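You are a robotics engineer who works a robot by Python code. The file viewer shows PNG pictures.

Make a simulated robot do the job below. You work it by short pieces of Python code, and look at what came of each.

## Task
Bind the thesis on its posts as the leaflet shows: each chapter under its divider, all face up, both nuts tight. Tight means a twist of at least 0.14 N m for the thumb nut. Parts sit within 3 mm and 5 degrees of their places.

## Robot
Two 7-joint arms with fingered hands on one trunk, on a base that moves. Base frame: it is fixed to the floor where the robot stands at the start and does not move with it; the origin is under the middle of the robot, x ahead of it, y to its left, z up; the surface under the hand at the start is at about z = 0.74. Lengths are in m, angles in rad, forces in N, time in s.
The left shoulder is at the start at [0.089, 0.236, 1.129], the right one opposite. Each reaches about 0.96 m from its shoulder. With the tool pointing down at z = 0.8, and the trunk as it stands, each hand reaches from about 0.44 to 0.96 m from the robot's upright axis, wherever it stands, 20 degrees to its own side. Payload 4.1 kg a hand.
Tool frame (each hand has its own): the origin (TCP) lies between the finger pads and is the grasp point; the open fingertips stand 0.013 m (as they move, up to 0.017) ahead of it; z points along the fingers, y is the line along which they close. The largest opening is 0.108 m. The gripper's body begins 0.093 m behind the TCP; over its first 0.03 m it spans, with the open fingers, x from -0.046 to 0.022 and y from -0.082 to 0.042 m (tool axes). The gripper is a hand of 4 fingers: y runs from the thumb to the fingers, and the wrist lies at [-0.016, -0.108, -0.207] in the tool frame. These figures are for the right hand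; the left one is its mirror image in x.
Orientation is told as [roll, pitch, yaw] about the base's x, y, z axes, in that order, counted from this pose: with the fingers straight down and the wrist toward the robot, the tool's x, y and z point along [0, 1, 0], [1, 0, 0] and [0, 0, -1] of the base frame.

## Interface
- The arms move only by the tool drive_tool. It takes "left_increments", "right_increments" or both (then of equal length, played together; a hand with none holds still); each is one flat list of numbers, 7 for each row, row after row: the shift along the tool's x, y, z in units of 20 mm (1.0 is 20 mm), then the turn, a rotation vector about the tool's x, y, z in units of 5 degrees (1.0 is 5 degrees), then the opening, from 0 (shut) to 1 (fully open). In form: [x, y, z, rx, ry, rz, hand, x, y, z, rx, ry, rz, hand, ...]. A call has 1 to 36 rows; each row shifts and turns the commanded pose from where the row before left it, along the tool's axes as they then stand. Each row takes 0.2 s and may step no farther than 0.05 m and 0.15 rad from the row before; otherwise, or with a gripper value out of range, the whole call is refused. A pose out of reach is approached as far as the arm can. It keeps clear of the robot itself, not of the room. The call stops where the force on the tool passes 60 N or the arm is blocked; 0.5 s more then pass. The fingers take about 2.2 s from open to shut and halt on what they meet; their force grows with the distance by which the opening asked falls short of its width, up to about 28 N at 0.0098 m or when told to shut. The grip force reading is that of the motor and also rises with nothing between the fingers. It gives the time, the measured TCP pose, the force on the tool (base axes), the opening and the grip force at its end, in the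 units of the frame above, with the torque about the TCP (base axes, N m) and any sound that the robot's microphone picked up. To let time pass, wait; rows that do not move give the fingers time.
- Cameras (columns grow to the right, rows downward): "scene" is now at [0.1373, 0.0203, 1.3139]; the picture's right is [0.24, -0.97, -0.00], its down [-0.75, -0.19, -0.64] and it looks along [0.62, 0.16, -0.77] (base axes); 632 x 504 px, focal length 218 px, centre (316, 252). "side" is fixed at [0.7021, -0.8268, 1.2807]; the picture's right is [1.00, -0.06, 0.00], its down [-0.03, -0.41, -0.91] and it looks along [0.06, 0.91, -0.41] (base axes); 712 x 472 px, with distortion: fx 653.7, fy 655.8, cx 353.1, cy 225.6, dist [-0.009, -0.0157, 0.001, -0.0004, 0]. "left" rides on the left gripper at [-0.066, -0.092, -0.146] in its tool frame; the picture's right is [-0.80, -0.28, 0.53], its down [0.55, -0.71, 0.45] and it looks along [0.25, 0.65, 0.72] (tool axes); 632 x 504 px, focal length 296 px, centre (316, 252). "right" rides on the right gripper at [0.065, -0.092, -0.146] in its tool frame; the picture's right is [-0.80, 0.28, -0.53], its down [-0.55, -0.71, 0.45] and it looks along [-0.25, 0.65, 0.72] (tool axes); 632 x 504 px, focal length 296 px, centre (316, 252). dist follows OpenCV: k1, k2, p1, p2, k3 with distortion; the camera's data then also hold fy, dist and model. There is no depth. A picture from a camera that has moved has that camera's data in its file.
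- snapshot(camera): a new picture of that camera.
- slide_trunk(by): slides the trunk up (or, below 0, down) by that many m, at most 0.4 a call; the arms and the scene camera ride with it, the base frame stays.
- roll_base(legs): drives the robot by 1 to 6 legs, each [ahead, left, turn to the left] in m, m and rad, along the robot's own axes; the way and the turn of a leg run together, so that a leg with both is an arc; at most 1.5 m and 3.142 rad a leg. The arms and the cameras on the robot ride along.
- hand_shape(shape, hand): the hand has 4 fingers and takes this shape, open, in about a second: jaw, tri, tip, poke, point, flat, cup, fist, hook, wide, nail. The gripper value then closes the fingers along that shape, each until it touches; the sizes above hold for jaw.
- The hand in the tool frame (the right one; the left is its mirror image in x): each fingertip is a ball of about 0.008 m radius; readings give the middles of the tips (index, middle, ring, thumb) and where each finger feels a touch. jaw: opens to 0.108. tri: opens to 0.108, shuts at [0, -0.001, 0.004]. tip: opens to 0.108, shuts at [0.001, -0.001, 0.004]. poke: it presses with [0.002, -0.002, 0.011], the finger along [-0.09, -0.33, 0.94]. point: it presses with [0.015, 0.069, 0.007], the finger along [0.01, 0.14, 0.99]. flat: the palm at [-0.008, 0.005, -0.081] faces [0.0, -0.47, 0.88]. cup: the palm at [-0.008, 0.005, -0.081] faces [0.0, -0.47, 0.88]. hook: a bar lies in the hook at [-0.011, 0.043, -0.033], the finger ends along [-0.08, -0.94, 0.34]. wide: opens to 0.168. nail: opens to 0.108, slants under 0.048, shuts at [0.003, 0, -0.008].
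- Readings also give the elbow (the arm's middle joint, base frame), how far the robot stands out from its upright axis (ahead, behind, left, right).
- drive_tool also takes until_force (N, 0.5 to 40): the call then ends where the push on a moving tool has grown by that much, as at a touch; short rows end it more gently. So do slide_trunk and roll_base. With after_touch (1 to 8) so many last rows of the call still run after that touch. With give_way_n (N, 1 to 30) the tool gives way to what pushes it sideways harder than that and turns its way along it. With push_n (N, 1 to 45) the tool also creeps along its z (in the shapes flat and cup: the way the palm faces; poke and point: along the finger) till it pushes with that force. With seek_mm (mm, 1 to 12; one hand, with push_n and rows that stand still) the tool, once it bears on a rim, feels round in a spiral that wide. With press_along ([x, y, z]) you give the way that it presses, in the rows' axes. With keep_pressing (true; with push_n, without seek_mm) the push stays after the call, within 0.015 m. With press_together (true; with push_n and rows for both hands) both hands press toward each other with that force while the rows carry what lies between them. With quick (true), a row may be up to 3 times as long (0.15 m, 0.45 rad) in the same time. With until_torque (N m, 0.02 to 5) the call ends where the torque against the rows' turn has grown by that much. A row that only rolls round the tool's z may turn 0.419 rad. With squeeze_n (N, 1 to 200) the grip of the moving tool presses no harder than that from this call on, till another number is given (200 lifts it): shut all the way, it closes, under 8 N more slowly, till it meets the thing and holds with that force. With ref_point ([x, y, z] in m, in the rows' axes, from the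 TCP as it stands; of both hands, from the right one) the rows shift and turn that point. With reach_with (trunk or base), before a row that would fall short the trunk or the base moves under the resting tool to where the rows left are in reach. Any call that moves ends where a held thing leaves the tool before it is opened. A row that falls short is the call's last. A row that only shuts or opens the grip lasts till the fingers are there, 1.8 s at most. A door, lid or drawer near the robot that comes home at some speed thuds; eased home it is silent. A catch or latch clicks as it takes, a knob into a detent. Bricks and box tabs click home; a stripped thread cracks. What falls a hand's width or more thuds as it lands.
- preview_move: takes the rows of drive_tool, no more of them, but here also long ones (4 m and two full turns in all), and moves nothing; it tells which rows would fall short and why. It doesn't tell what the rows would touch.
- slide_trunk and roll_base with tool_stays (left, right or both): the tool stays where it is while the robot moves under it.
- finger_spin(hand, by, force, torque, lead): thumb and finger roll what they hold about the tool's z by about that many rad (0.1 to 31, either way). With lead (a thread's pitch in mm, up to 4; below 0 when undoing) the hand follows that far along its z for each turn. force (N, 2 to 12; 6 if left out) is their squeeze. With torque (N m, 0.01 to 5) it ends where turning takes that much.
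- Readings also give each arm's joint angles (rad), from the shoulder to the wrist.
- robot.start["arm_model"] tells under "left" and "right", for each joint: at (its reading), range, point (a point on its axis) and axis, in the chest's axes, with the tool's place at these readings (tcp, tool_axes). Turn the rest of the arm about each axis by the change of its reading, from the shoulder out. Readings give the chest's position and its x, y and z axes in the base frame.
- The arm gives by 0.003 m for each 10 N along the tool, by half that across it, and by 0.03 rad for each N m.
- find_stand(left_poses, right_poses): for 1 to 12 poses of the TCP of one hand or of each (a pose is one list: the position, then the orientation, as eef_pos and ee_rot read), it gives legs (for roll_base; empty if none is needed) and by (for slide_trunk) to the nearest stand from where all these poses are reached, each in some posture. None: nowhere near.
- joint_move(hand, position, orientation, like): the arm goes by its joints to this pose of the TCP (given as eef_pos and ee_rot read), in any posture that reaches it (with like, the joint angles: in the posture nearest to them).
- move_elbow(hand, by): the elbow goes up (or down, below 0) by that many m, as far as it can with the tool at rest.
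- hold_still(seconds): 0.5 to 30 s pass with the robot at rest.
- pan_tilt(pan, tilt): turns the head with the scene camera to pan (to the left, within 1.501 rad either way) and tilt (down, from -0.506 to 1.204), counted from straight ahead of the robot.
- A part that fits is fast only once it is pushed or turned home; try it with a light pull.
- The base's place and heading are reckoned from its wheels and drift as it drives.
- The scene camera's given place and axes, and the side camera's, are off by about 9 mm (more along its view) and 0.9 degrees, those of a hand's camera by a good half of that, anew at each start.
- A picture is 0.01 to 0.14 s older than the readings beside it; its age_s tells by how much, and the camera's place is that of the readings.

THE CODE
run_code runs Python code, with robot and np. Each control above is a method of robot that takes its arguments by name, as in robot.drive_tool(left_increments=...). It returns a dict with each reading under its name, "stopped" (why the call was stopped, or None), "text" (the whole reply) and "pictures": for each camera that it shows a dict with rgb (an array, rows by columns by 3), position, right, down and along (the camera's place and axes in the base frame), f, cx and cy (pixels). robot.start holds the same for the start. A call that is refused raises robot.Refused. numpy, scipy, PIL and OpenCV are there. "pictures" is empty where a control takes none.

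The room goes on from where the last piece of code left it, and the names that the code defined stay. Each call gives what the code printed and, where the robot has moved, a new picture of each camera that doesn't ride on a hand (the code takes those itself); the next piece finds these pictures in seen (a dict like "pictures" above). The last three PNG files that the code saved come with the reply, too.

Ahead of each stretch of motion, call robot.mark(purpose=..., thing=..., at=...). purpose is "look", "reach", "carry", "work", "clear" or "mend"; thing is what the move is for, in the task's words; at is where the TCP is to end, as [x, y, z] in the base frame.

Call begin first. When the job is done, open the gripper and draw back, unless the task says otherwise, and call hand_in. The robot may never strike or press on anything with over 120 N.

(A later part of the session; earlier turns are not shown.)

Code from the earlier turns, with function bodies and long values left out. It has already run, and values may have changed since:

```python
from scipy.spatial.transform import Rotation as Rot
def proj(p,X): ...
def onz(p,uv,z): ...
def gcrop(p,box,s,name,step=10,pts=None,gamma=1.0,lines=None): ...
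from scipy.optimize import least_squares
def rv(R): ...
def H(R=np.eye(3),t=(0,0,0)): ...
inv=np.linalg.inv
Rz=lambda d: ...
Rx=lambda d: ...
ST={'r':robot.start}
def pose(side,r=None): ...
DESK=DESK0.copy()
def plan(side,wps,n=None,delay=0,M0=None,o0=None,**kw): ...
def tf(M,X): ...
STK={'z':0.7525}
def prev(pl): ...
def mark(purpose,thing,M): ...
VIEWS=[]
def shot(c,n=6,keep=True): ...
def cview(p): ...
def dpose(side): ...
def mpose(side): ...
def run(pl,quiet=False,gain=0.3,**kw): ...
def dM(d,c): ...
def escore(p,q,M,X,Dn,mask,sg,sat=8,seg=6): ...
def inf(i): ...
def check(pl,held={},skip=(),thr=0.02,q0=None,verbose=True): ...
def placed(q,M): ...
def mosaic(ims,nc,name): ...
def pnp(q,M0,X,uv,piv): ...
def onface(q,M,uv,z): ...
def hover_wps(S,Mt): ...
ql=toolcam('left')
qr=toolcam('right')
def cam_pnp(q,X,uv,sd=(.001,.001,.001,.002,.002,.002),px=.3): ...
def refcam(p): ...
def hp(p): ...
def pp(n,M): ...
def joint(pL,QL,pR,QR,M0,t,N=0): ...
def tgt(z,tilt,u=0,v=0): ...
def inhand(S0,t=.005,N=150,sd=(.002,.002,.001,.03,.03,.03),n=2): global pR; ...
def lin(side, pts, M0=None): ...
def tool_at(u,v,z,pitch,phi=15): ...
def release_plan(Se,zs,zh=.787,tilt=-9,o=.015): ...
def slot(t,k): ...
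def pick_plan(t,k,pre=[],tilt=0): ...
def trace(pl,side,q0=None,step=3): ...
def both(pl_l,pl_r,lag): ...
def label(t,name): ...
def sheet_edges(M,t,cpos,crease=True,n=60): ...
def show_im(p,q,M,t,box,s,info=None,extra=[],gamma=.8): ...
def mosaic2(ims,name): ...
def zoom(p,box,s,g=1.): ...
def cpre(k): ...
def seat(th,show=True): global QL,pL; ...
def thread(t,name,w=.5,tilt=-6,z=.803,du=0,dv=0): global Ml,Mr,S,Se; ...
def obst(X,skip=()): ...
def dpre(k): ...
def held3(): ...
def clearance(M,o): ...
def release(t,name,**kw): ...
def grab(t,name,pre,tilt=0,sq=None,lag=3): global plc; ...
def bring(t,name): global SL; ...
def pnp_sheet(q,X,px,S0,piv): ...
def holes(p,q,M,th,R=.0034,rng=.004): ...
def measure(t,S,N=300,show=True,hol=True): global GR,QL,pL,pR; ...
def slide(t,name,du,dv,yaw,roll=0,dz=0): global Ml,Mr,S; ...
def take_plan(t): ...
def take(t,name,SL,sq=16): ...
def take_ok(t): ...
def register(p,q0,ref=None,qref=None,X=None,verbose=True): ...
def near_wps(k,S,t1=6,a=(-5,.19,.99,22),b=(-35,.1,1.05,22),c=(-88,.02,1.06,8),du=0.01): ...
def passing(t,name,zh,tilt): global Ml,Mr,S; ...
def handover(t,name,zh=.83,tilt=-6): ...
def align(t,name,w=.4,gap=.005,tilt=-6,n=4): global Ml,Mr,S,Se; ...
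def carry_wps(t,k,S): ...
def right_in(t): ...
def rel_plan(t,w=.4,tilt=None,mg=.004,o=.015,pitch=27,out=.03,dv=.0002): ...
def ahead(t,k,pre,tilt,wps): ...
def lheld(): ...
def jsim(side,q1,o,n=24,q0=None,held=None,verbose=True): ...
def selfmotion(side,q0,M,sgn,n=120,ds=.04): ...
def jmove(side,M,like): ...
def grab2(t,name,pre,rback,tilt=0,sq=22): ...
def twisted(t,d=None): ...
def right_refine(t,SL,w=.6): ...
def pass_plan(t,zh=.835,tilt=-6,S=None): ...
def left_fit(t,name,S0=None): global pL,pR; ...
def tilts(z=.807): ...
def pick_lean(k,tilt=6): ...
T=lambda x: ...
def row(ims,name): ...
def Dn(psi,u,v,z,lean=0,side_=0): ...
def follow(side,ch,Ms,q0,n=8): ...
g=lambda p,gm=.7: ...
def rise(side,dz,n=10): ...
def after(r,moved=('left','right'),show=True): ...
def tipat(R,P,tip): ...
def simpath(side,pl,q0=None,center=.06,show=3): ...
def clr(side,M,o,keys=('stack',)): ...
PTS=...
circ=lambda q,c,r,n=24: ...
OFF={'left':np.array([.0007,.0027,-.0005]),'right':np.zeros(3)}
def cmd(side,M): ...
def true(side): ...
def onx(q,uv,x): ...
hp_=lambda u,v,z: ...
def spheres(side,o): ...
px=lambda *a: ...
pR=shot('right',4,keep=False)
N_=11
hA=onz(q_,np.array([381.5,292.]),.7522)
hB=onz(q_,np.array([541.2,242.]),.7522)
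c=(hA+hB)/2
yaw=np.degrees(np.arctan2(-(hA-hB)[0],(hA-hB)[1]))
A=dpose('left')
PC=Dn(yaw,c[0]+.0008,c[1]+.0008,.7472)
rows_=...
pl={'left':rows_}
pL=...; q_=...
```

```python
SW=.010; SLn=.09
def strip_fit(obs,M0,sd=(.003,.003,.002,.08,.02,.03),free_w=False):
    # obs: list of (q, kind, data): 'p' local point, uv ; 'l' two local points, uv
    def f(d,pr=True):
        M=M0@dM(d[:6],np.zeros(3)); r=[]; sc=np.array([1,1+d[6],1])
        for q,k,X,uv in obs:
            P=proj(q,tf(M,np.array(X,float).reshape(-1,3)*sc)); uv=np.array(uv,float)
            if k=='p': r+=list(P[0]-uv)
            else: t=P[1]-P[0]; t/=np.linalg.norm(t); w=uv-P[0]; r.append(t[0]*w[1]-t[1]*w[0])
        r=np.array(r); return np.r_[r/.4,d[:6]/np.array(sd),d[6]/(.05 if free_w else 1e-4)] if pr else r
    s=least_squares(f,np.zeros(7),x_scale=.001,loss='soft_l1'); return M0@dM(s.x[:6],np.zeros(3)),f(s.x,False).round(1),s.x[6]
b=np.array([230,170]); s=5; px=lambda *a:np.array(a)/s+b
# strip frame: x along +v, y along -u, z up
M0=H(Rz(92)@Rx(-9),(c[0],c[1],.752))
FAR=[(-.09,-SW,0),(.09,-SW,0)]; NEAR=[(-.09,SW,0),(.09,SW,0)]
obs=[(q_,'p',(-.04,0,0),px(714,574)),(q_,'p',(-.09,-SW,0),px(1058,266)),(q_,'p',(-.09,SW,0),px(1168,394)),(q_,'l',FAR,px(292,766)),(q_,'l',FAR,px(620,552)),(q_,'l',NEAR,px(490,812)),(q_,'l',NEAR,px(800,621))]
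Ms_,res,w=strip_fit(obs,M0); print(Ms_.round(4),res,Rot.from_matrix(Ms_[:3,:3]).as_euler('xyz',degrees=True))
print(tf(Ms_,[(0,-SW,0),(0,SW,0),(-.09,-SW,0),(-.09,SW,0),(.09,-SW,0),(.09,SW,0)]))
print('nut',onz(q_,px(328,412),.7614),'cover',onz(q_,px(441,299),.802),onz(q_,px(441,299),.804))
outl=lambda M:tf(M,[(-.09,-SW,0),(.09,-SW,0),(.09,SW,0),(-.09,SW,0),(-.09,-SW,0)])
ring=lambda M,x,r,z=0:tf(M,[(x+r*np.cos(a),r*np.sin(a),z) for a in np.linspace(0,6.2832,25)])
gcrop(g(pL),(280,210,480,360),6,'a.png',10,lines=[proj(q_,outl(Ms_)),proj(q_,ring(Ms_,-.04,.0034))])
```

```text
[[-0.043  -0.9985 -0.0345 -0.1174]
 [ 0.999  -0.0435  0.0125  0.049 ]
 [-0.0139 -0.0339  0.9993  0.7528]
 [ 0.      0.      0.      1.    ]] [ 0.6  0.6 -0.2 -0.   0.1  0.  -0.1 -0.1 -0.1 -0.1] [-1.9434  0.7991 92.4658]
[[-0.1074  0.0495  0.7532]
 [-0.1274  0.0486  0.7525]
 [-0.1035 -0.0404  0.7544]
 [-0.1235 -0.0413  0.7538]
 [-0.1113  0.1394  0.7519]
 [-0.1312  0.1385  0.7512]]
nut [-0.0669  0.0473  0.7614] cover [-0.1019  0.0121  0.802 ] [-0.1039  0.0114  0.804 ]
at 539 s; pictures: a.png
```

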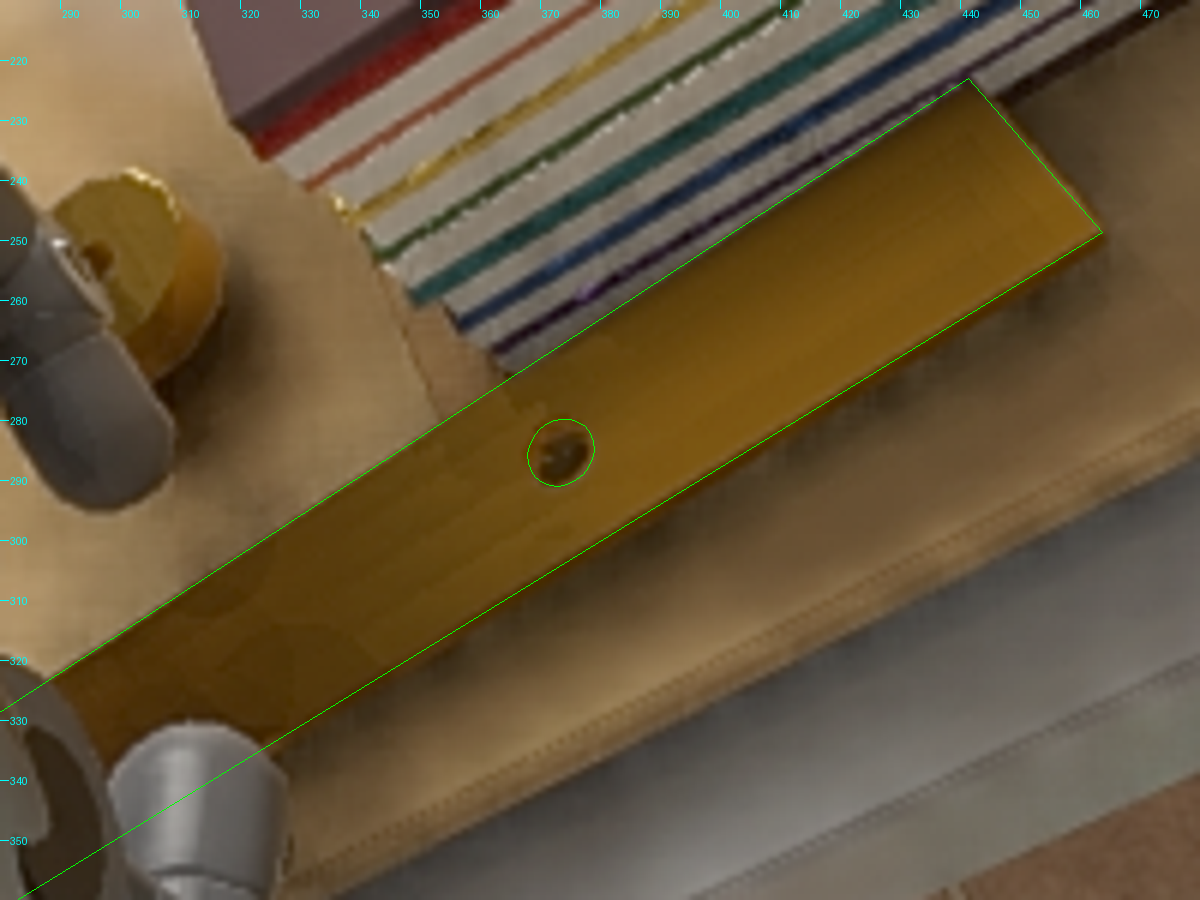

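```python
A=dpose('left'); B=H(t=(-.001,0,0))@H(t=A[:3,3])@H(Rz(.4))@H(t=-A[:3,3])@A; B[2,3]=.753; C=B.copy(); C[2,3]=.7492
rows_=lin('left',[(B,.026,2),(C,.026,2),(C,.026,3)])+[(C,0)]*3
mark('reach','brass strip, its middle',C); run({'left':rows_},push_n=2.5,squeeze_n=6)
ft=np.array(ST['r']['left_fingertips']); print(ft,tf(true('left'),ft[[0,3]]))
pL=shot('left',4,keep=False); q_=placed(ql,true('left')); gcrop(g(pL),(230,170,480,400),5,'a.png',10,lines=[proj(q_,outl(Ms_))])
```

```text
left at [-0.1198  0.0501  0.7511] err mm [-1.5  1.8  1.9] deg [ 0.02 -0.02 -0.21] F [-0.1  1.4  2.8] open 0.0117 grip 5.8 q [-0.52  0.82 -0.92  1.75 -0.83 -0.88  1.99]
 t 542.3 stopped: None ['left_mean force: [-0.82, 0.56, 2.47]', 'left_touch: [[0.0002, 0.009, -0.0017], -, -, [0.0037, -0.0096, 0.0001]]', 'right_mean force: [-0.04, 0.02, 0.18]']
[[-0.0026  0.0137 -0.0069]
 [ 0.0083 -0.0044 -0.0586]
 [ 0.0269 -0.0071 -0.0672]
 [-0.0005 -0.0153 -0.008 ]] [[-0.105   0.0501  0.7585]
 [-0.134   0.051   0.7596]]
at 542 s; pictures: scene, side, a.png
```

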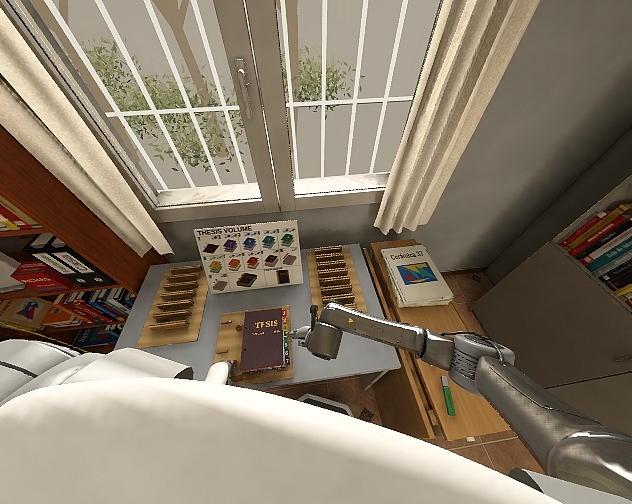

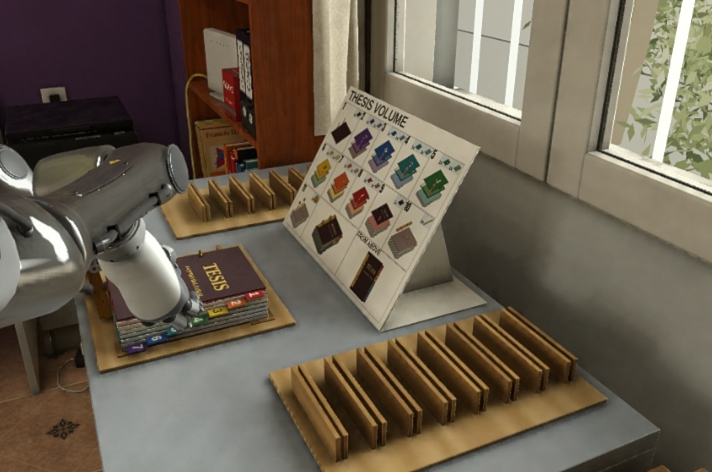

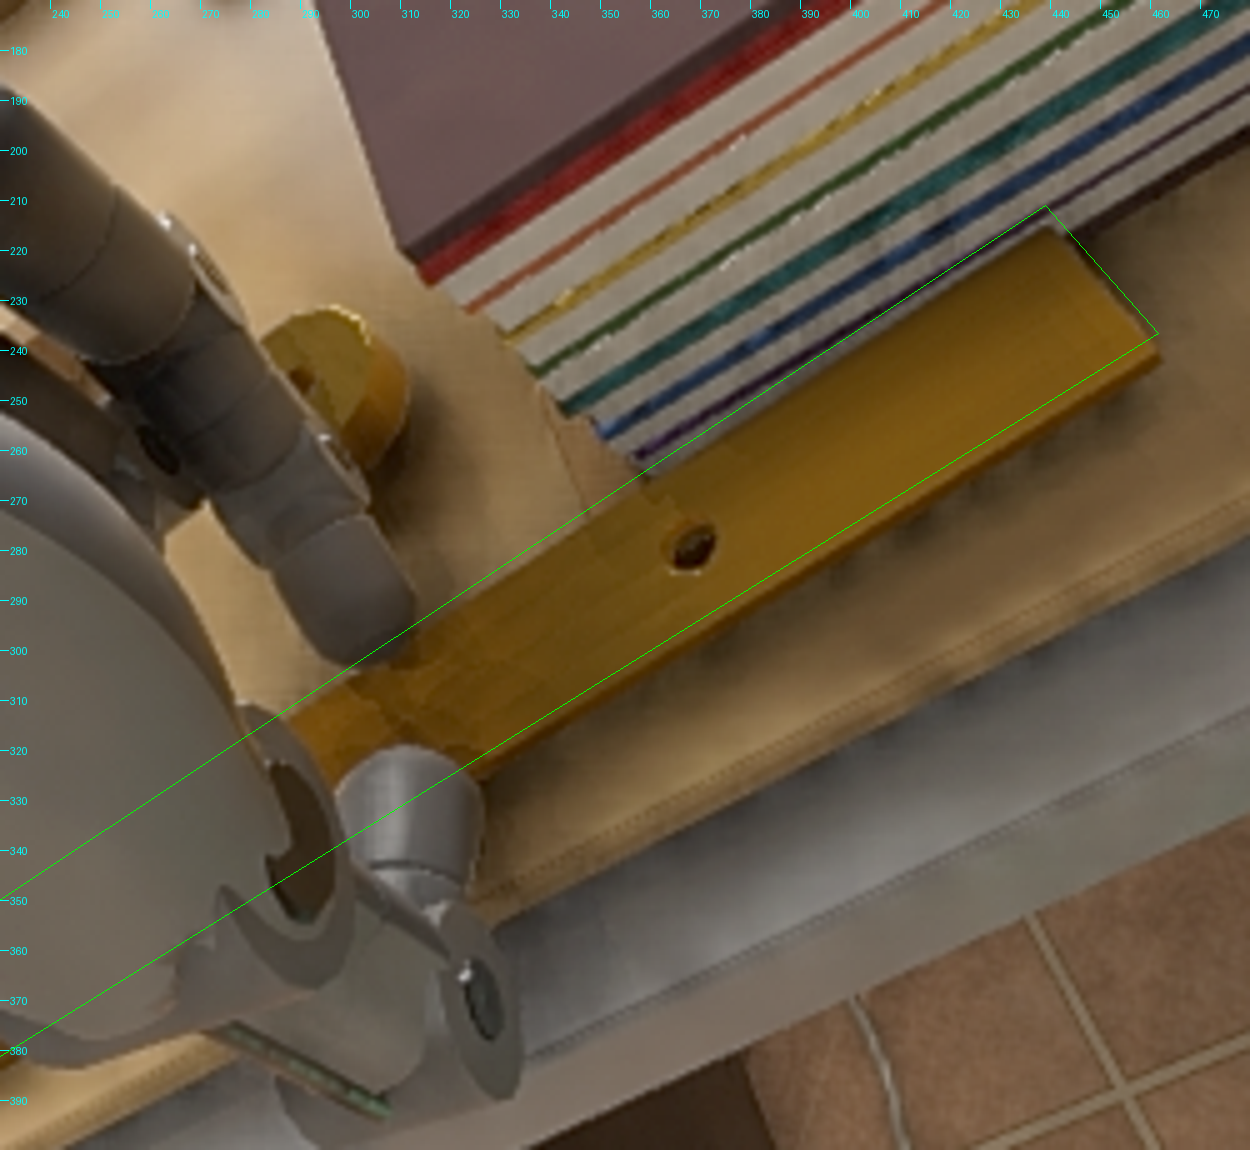

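```python
A=dpose('left'); B=H(t=(.0003,-.001,-.0026))@A
rows_=[(A,.021),(A,.021),(B,.021),(B,.021),(B,.021),(B,0),(B,0)]
mark('mend','brass strip, deeper hold',B); run({'left':rows_},squeeze_n=6,gain=1)
ft=np.array(ST['r']['left_fingertips']); print(ft,tf(true('left'),ft[[0,3]]))
pL=shot('left',4,keep=False); q_=placed(ql,true('left')); gcrop(g(pL),(230,170,480,400),5,'a.png',10,lines=[proj(q_,outl(Ms_))])
```

```text
left at [-0.1172  0.0479  0.7477] err mm [ 2.3 -1.2 -0.8] deg [0. 0. 0.] F [1.6 1.  2.4] open 0.015 grip 5.9 q [-0.51  0.81 -0.92  1.74 -0.84 -0.88  2.  ]
 t 545.0 stopped: None ['left_mean force: [0.48, 1.04, 3.39]', 'left_touch: [[-0.0034, 0.0098, -0.0053], -, -, [0.0026, -0.0104, -0.001]]', 'right_mean force: [-0.13, 0.03, 0.08]']
[[-0.0025  0.0151 -0.0076]
 [ 0.0082 -0.0039 -0.0528]
 [ 0.0268 -0.0067 -0.0623]
 [-0.0015 -0.0162 -0.0083]] [[-0.101   0.0481  0.7558]
 [-0.1323  0.0477  0.7565]]
at 545 s; pictures: scene, side, a.png
```

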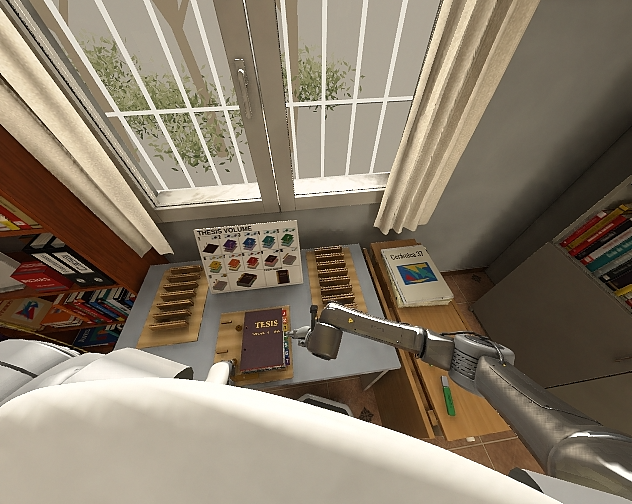

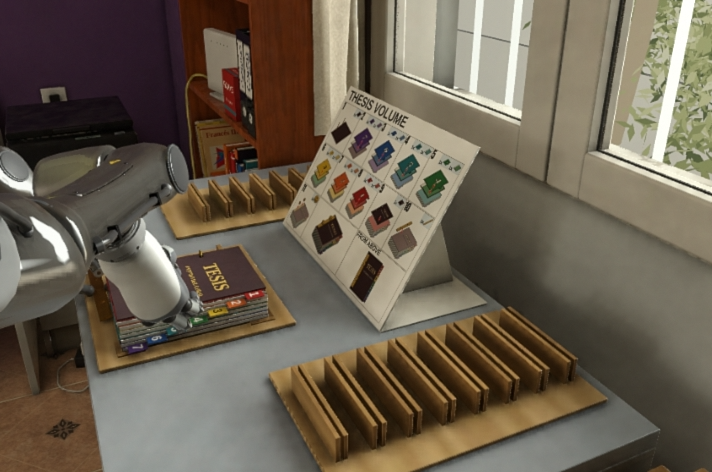

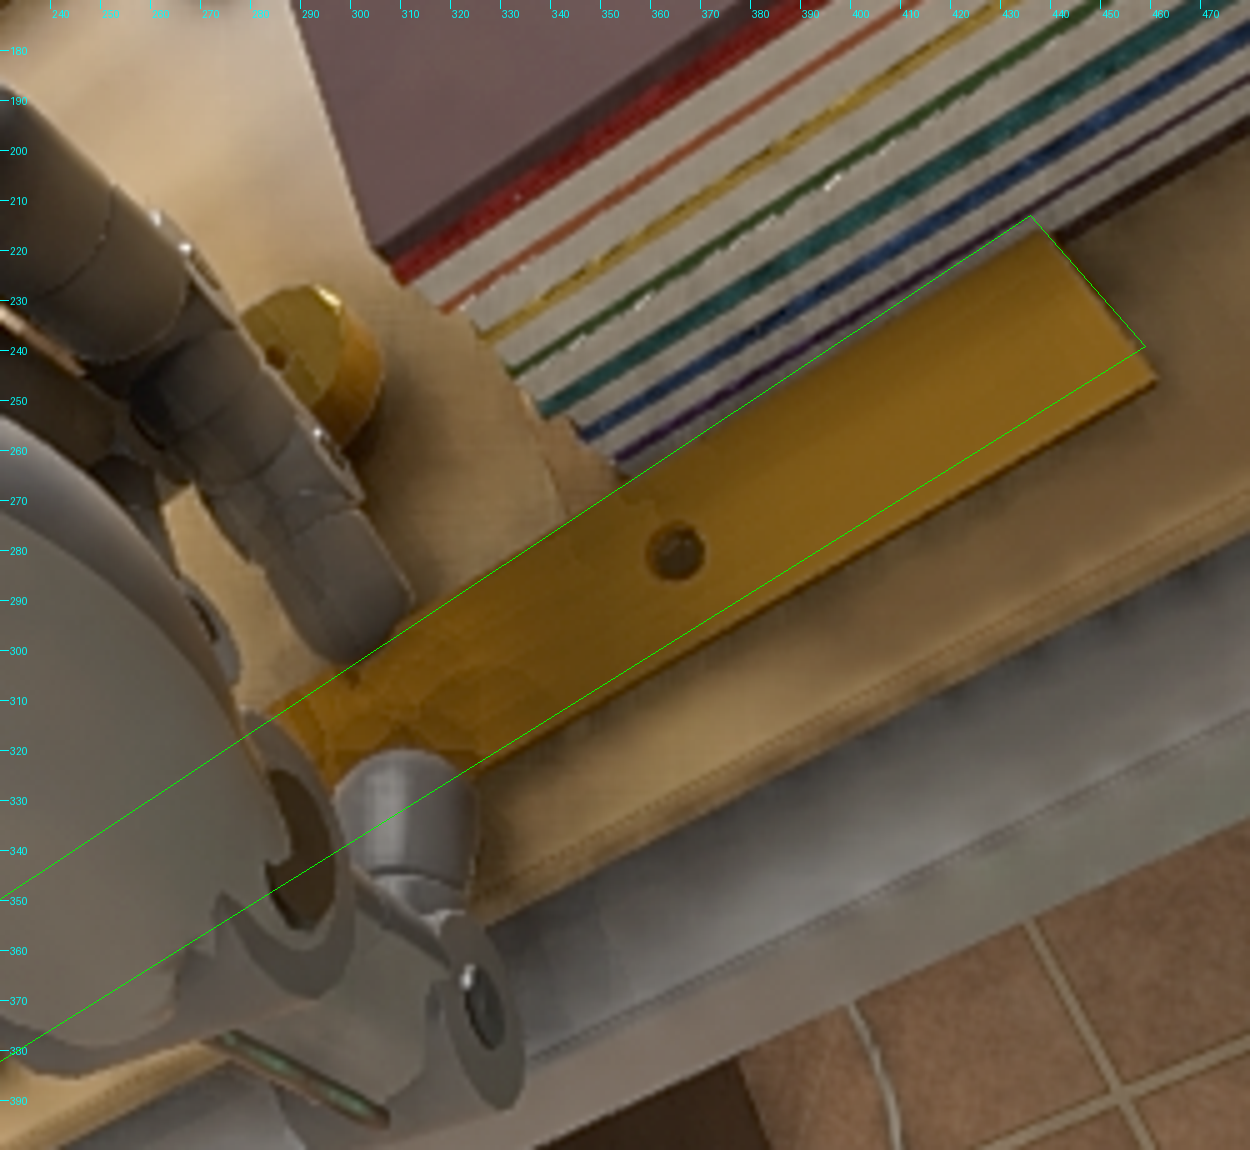

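```python
A=dpose('left')
rows_=[(H(t=d)@A,0) for d in [(-.0015,0,.002),(-.004,0,.005),(-.007,0,.011),(-.009,0,.018),(-.010,0,.022)]]
mark('carry','brass strip',rows_[-1][0]); run({'left':rows_},gain=.8)
ft=np.array(ST['r']['left_fingertips']); print(ft)
pL=shot('left',6,keep=False); gcrop(g(pL),(230,170,480,400),5,'a.png',10)
```

```text
left at [-0.1281  0.0478  0.7703] err mm [-0.9 -0.1  0.6] deg [-0.    0.06  0.  ] F [ 0.7  1.  -1.7] open 0.0135 grip 6.3 q [-0.55  0.83 -0.92  1.82 -0.83 -0.91  1.96]
 t 546.4 stopped: None ['left_touch: [[-0.0019, 0.0093, -0.0063], -, -, [0.0042, -0.0103, -0.0015]]']
[[-0.0023  0.0142 -0.0082]
 [ 0.0088 -0.0026 -0.0646]
 [ 0.0267 -0.005  -0.0713]
 [-0.0015 -0.0162 -0.0083]]
at 546 s; pictures: scene, side, a.png
```

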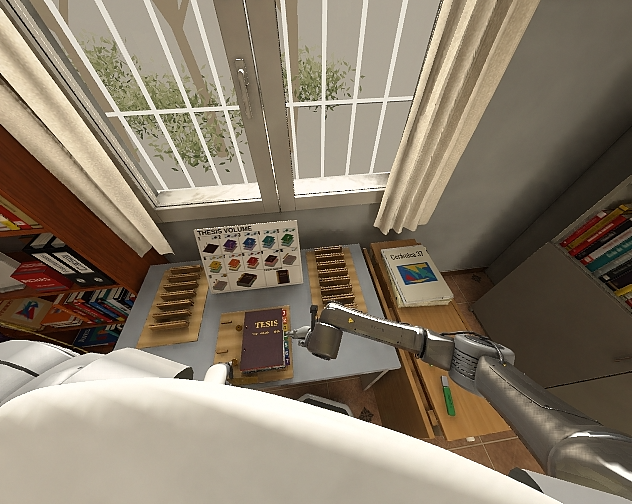

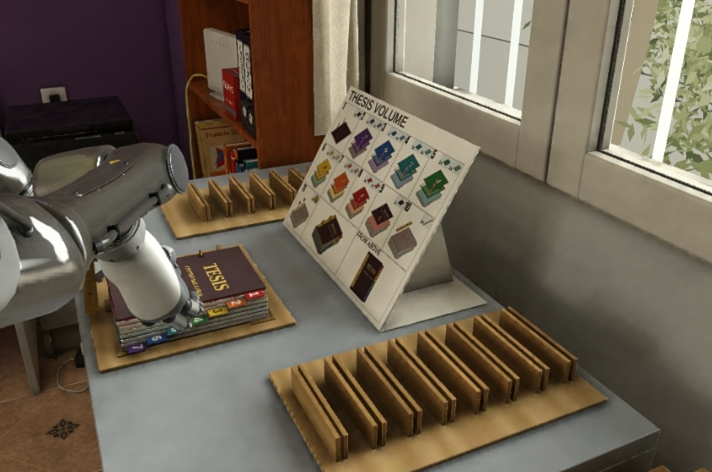

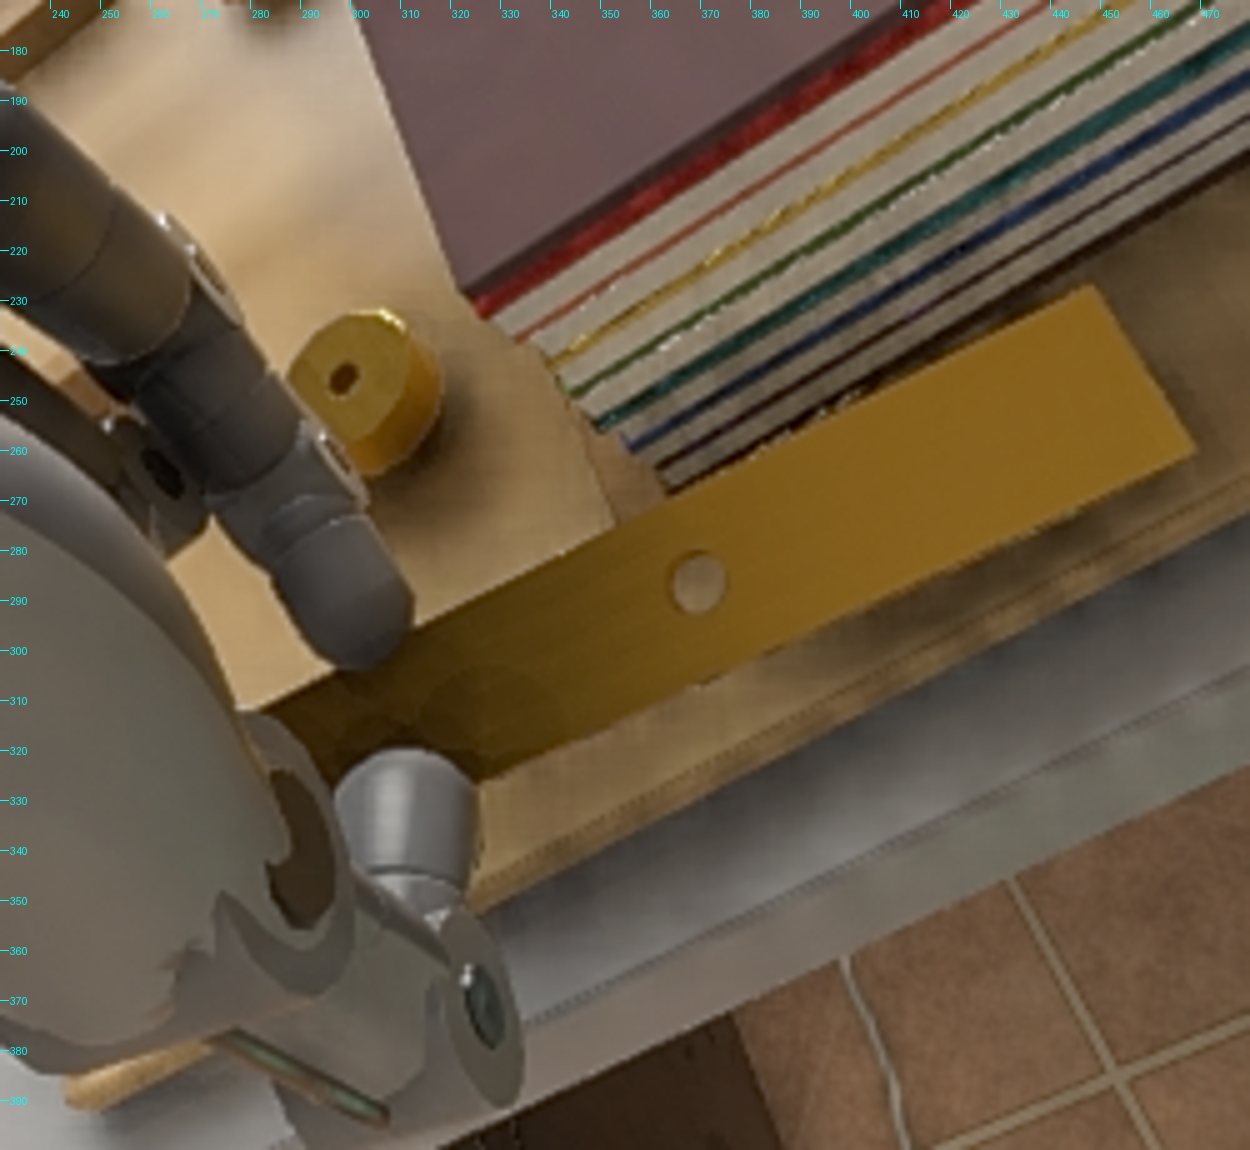

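```python
b=np.array([230,170]); s=5
obs=[(ql,'p',(-.04,0,0),px(698,582)),(ql,'p',(-.09,-SW,0),px(1090,283)),(ql,'p',(-.09,SW,0),px(1197,450)),(ql,'l',FAR,px(262,708)),(ql,'l',FAR,px(420,625)),(ql,'l',NEAR,px(480,782)),(ql,'l',NEAR,px(850,617))]
SN=H(np.array([[1,0,0],[0,-1,0],[0,0,-1.]]),(0,0,-.004))   # nominal strip in tool frame
for sdr in (.03,.2):
    SS,res,w=strip_fit(obs,SN@H(Rx(-14)),sd=(.003,.001,.0015,.1,sdr,.2)); print(SS[:3,3].round(4),np.degrees(rv((inv(SN)@SS)[:3,:3])).round(1),res)
    print(tf(true('left')@SS,[(-.09,-SW,0),(-.09,SW,0),(.09,-SW,0),(.09,SW,0)]))
p2=shot('side',4,keep=False); ps=shot('scene',4,keep=False)
row([gcrop(g(p2),(70,230,150,340),8,None,10,lines=[proj(cview(p2),outl(true('left')@SS))]),gcrop(g(ps),(190,350,270,395),10,None,10,lines=[proj(cview(ps),outl(true('left')@SS))])],'b.png')
gcrop(g(pL),(130,200,480,430),3.6,'a.png',10,lines=[proj(ql,outl(SS)),proj(ql,ring(SS,-.04,.0034))])
```

```text
[-0.0008 -0.001  -0.003 ] [-14.5  -0.6  -5.9] [-0.1 -0.1  0.2  0.  -0.   0.1 -0.2  0.2  0.4 -0.9]
[[-0.1233 -0.0414  0.7739]
 [-0.1426 -0.0402  0.769 ]
 [-0.113   0.1382  0.7783]
 [-0.1323  0.1395  0.7734]]
[-0.0008 -0.0009 -0.0029] [-14.5  -0.6  -5.9] [-0.1 -0.1  0.2  0.  -0.   0.1 -0.2  0.2  0.4 -0.9]
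[[-0.1233 -0.0414  0.7739]
 [-0.1427 -0.0402  0.769 ]
 [-0.1129  0.1382  0.7782]
 [-0.1323  0.1395  0.7732]]
at 546 s; pictures: b.png, a.png
```

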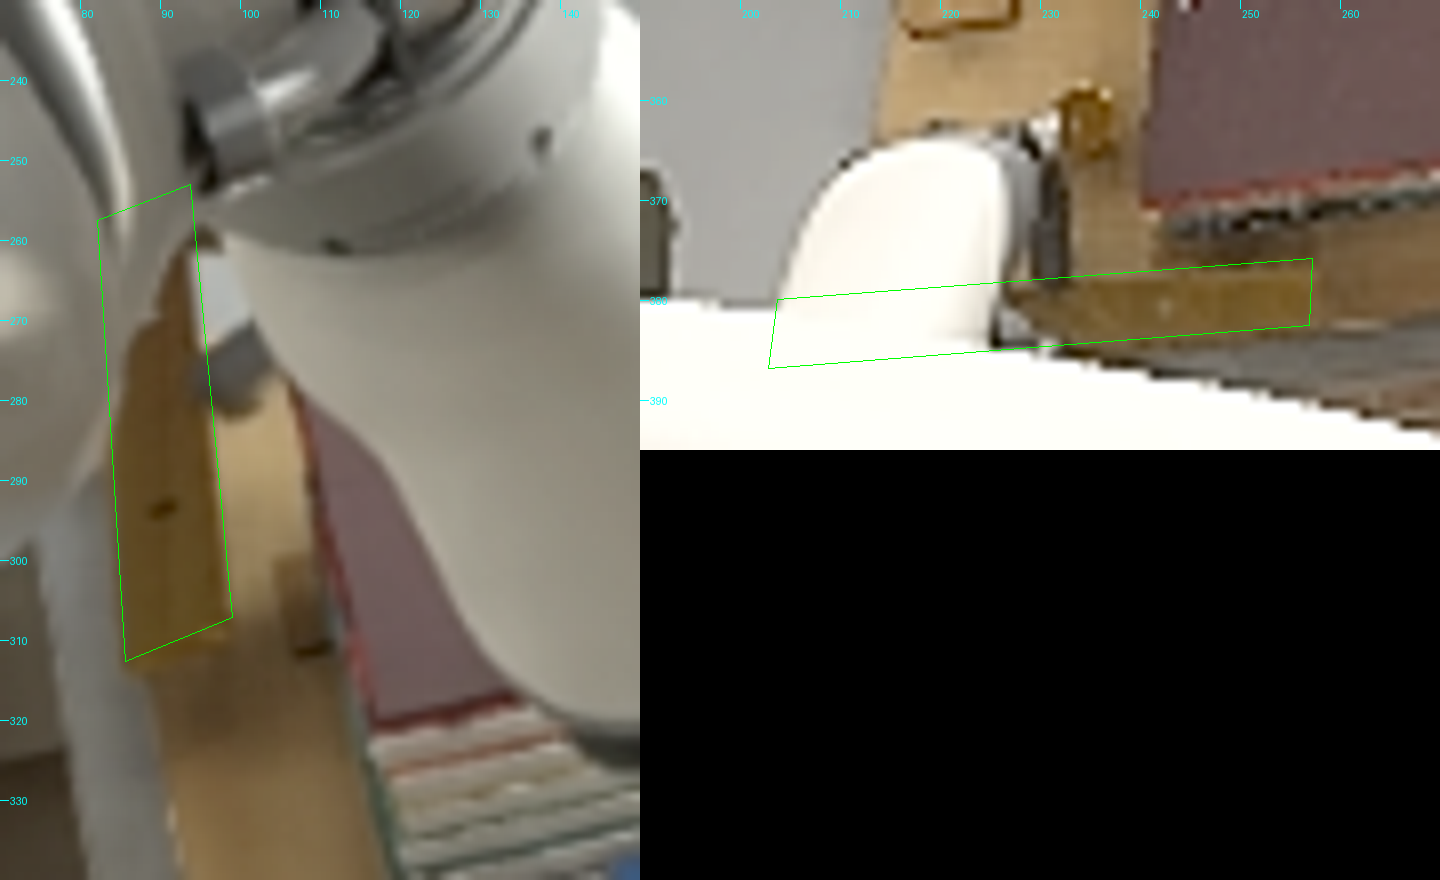

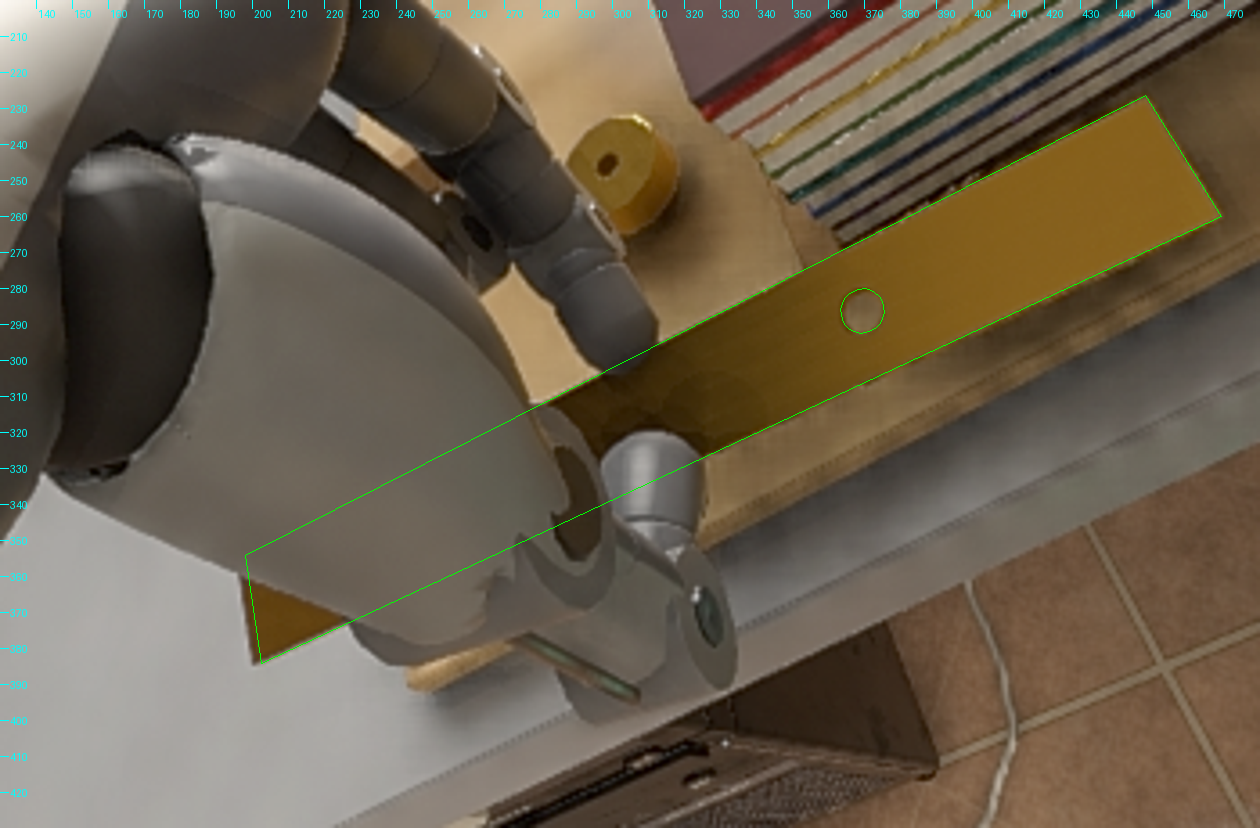

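```python
print(ST['r']['time_s'],ST['r']['left_opening'],ST['r']['left_grasp_force'])
obs2=obs+[(ql,'p',(.09,SW,0),np.array([200.3,384.2])),(ql,'l',[(.09,-SW,0),(.09,SW,0)],np.array([196.9,360.6]))]
SS,res,w=strip_fit(obs2,SS,sd=(.003,.001,.0015,.1,.2,.2)); print(SS[:3,3].round(4),np.degrees(rv((inv(SN)@SS)[:3,:3])).round(1),res)
ims=[]
for i,p in enumerate(VIEWS):
    if i<15: continue
    q=placed(ql,H(t=OFF['left'])@inv(DESK)@pose('left',p['r'])); x=proj(q,np.array([(.04,0,.808),(-.04,0,.808)])); print(i,q['position'].round(3),x.round(0).tolist())
    if i in (15,17):
        for k,u in enumerate((.04,-.04)):
            c_=x[k].astype(int); ims.append(gcrop(g(p),(c_[0]-14,c_[1]-16,c_[0]+14,c_[1]+16),14,None,5,pts=proj(q,np.array([(u,0,z) for z in (.802,.806,.810,.814,.818)]))))
row(ims,'a.png')
```

```text
546.4 0.0135 6.3
[-0.0008 -0.0011 -0.0035] [-13.8  -1.4  -5.8] [-0.1 -0.2  0.3  0.4 -0.   0.2 -0.6 -0.1  0.1 -1.   0.1  0.5  0.1]
15 [-0.235  0.021  1.044] [[326.0, 199.0], [350.0, 244.0]]
16 [-0.282 -0.082  0.895] [[234.0, 146.0], [234.0, 180.0]]
17 [-0.199 -0.033  0.908] [[298.0, 89.0], [305.0, 149.0]]
18 [-0.197  0.075  0.902] [[441.0, 10.0], [497.0, 57.0]]
19 [-0.203 -0.022  0.902] [[280.0, 93.0], [303.0, 144.0]]
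at 546 s; pictures: a.png
```

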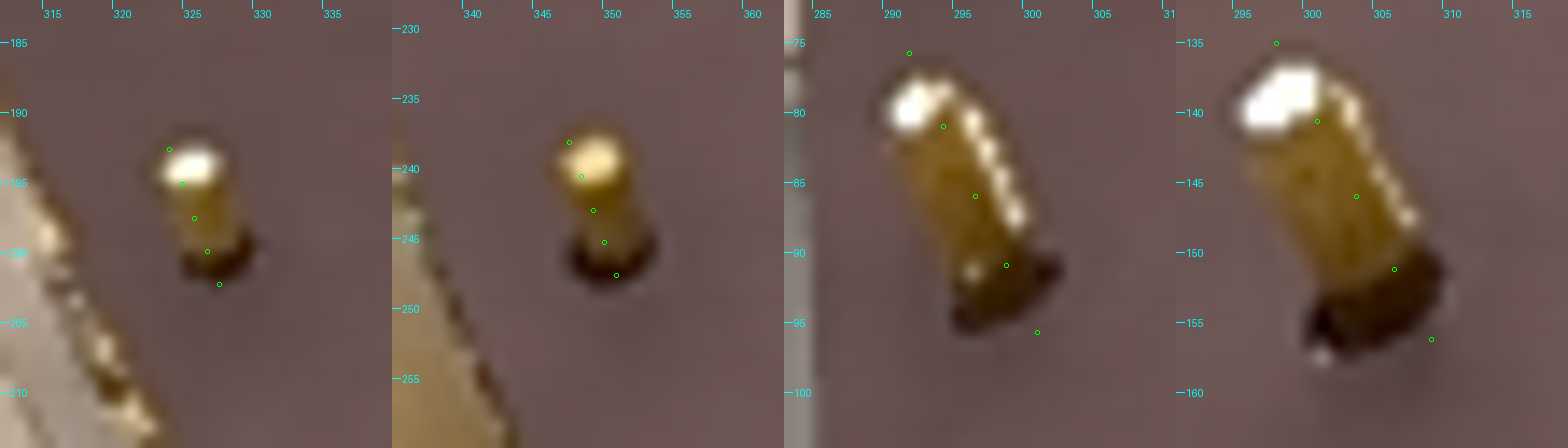

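```python
STK['z']=.804; ZP=.8155
def stgt(z,roll=-6,u=0,v=0,yaw=0): return H(Rz(yaw)@Rx(roll),(u,v,z))
SPT=np.array([(x,y,-.003) for x in np.linspace(-.09,.09,37) for y in (-.01,0,.01)])
def strip_clear(rows_,S_):
    low={}
    for i,(M,o) in enumerate(rows_):
        for k,d in obst(tf(H(t=OFF['left'])@M@S_,SPT)).items():
            if d.min()<low.get(k,(9,))[0]: low[k]=(d.min(),i)
    return {k:(round(v[0]*1000),v[1]) for k,v in low.items() if v[0]<.03}
A=dpose('left'); G1=cmd('left',stgt(.829)@inv(SS))
W=[(H(t=(0,.004,.05))@A,0,1.6),(cmd('left',Dn(-30,-.09,.045,.848,3)),0),(H(t=(0,.003,.014))@G1,0),(G1,0,2.5)]
pl={'left':plan('left',W,step=.028,rstep=.115)}
print(G1.round(3)); check(pl,thr=.03); print(strip_clear(pl['left'],SS)); simpath('left',pl['left'],show=4); prev(pl)
```

```text
[[ 0.995  0.097 -0.035 -0.   ]
 [ 0.1   -0.986  0.135 -0.003]
 [-0.022 -0.138 -0.99   0.825]
 [ 0.     0.     0.     1.   ]]
 rows 20 near: {'left board': (25, 0), 'left stack': (19, 19), 'left post-1': (27, 14), 'left post1': (30, 19)} [('left', 'margin 0.46 err 0.0000')]
{'desk': (28, 0), 'board': (22, 0), 'stack': (15, 0), 'post-1': (11, 19), 'post1': (11, 19)}
    0 [-0.55  0.84 -0.92  1.84 -0.82 -0.93  1.95] dq 0.02 mg 0.60 err 0.000 [-0.33  0.3   1.19]
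    4 [-0.56  0.98 -0.94  2.02 -0.76 -0.94  1.85] dq 0.05 mg 0.49 err 0.000 [-0.31  0.34  1.22]
    8 [-0.39  1.2  -1.04  2.06 -0.68 -0.67  1.65] dq 0.07 mg 0.46 err 0.000 [-0.23  0.36  1.27]
    12 [-0.05  1.31 -1.27  2.   -0.49 -0.4   1.34] dq 0.10 mg 0.51 err 0.000 [-0.14  0.34  1.29]
    16 [ 0.46  1.32 -1.72  1.91 -0.26 -0.17  1.02] dq 0.13 mg 0.60 err 0.000 [-0.04  0.3   1.32]
    19 [ 0.51  1.28 -1.77  1.86 -0.24 -0.13  0.99] dq 0.00 mg 0.66 err 0.000 [-0.02  0.28  1.31]
 preview: ['every row is in reach']
at 546 s; pictures: scene, side
```

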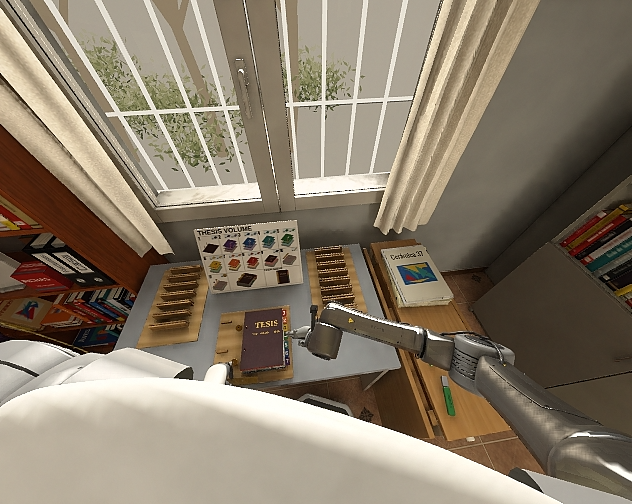

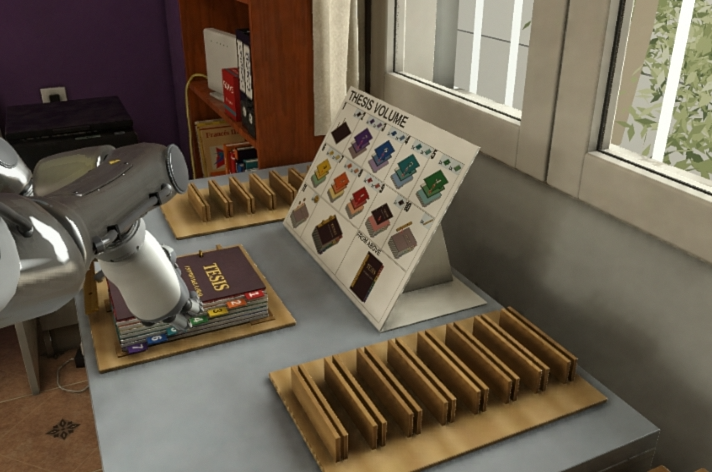

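```python
mark('carry','brass strip over the posts',pl['left'][-1][0]); run(pl,gain=.7)
pL=shot('left',6,keep=True); pR=shot('right',8,keep=True); q_=placed(ql,true('left')); qR=placed(qr,mpose('right')); Mst=true('left')@SS
axs=lambda q:[proj(q,np.array([(u,0,.804),(u,0,ZP)])) for u in (-.04,.04)]
gcrop(g(pL),(170,190,500,420),4,'a.png',10,lines=[proj(ql,outl(SS)),proj(ql,ring(SS,-.04,.0034))]+axs(q_))
gcrop(g(pR),(100,330,350,504),5,'b.png',10,lines=[proj(qR,outl(Mst)),proj(qR,ring(Mst,-.04,.0034)),proj(qR,ring(Mst,.04,.0034))]+axs(qR))
```

```text
left at [-0.0097  0.0072  0.8395] err mm [-9.5  9.7 14.7] deg [-0.61 -0.61  5.48] F [-0.2 -0.5  0.8] open 0.0 grip 1.4 q [ 0.35  1.34 -1.62  1.93 -0.27 -0.18  1.01]
 t 550.5 stopped: stopped in row 19 (left hand): the held thing left the tool; the commanded pose is now the measured one ['stopped in row 19 (left hand): the held thing left the tool; the commanded pose is now the measured one']
at 550 s; pictures: scene, side, a.png, b.png
```

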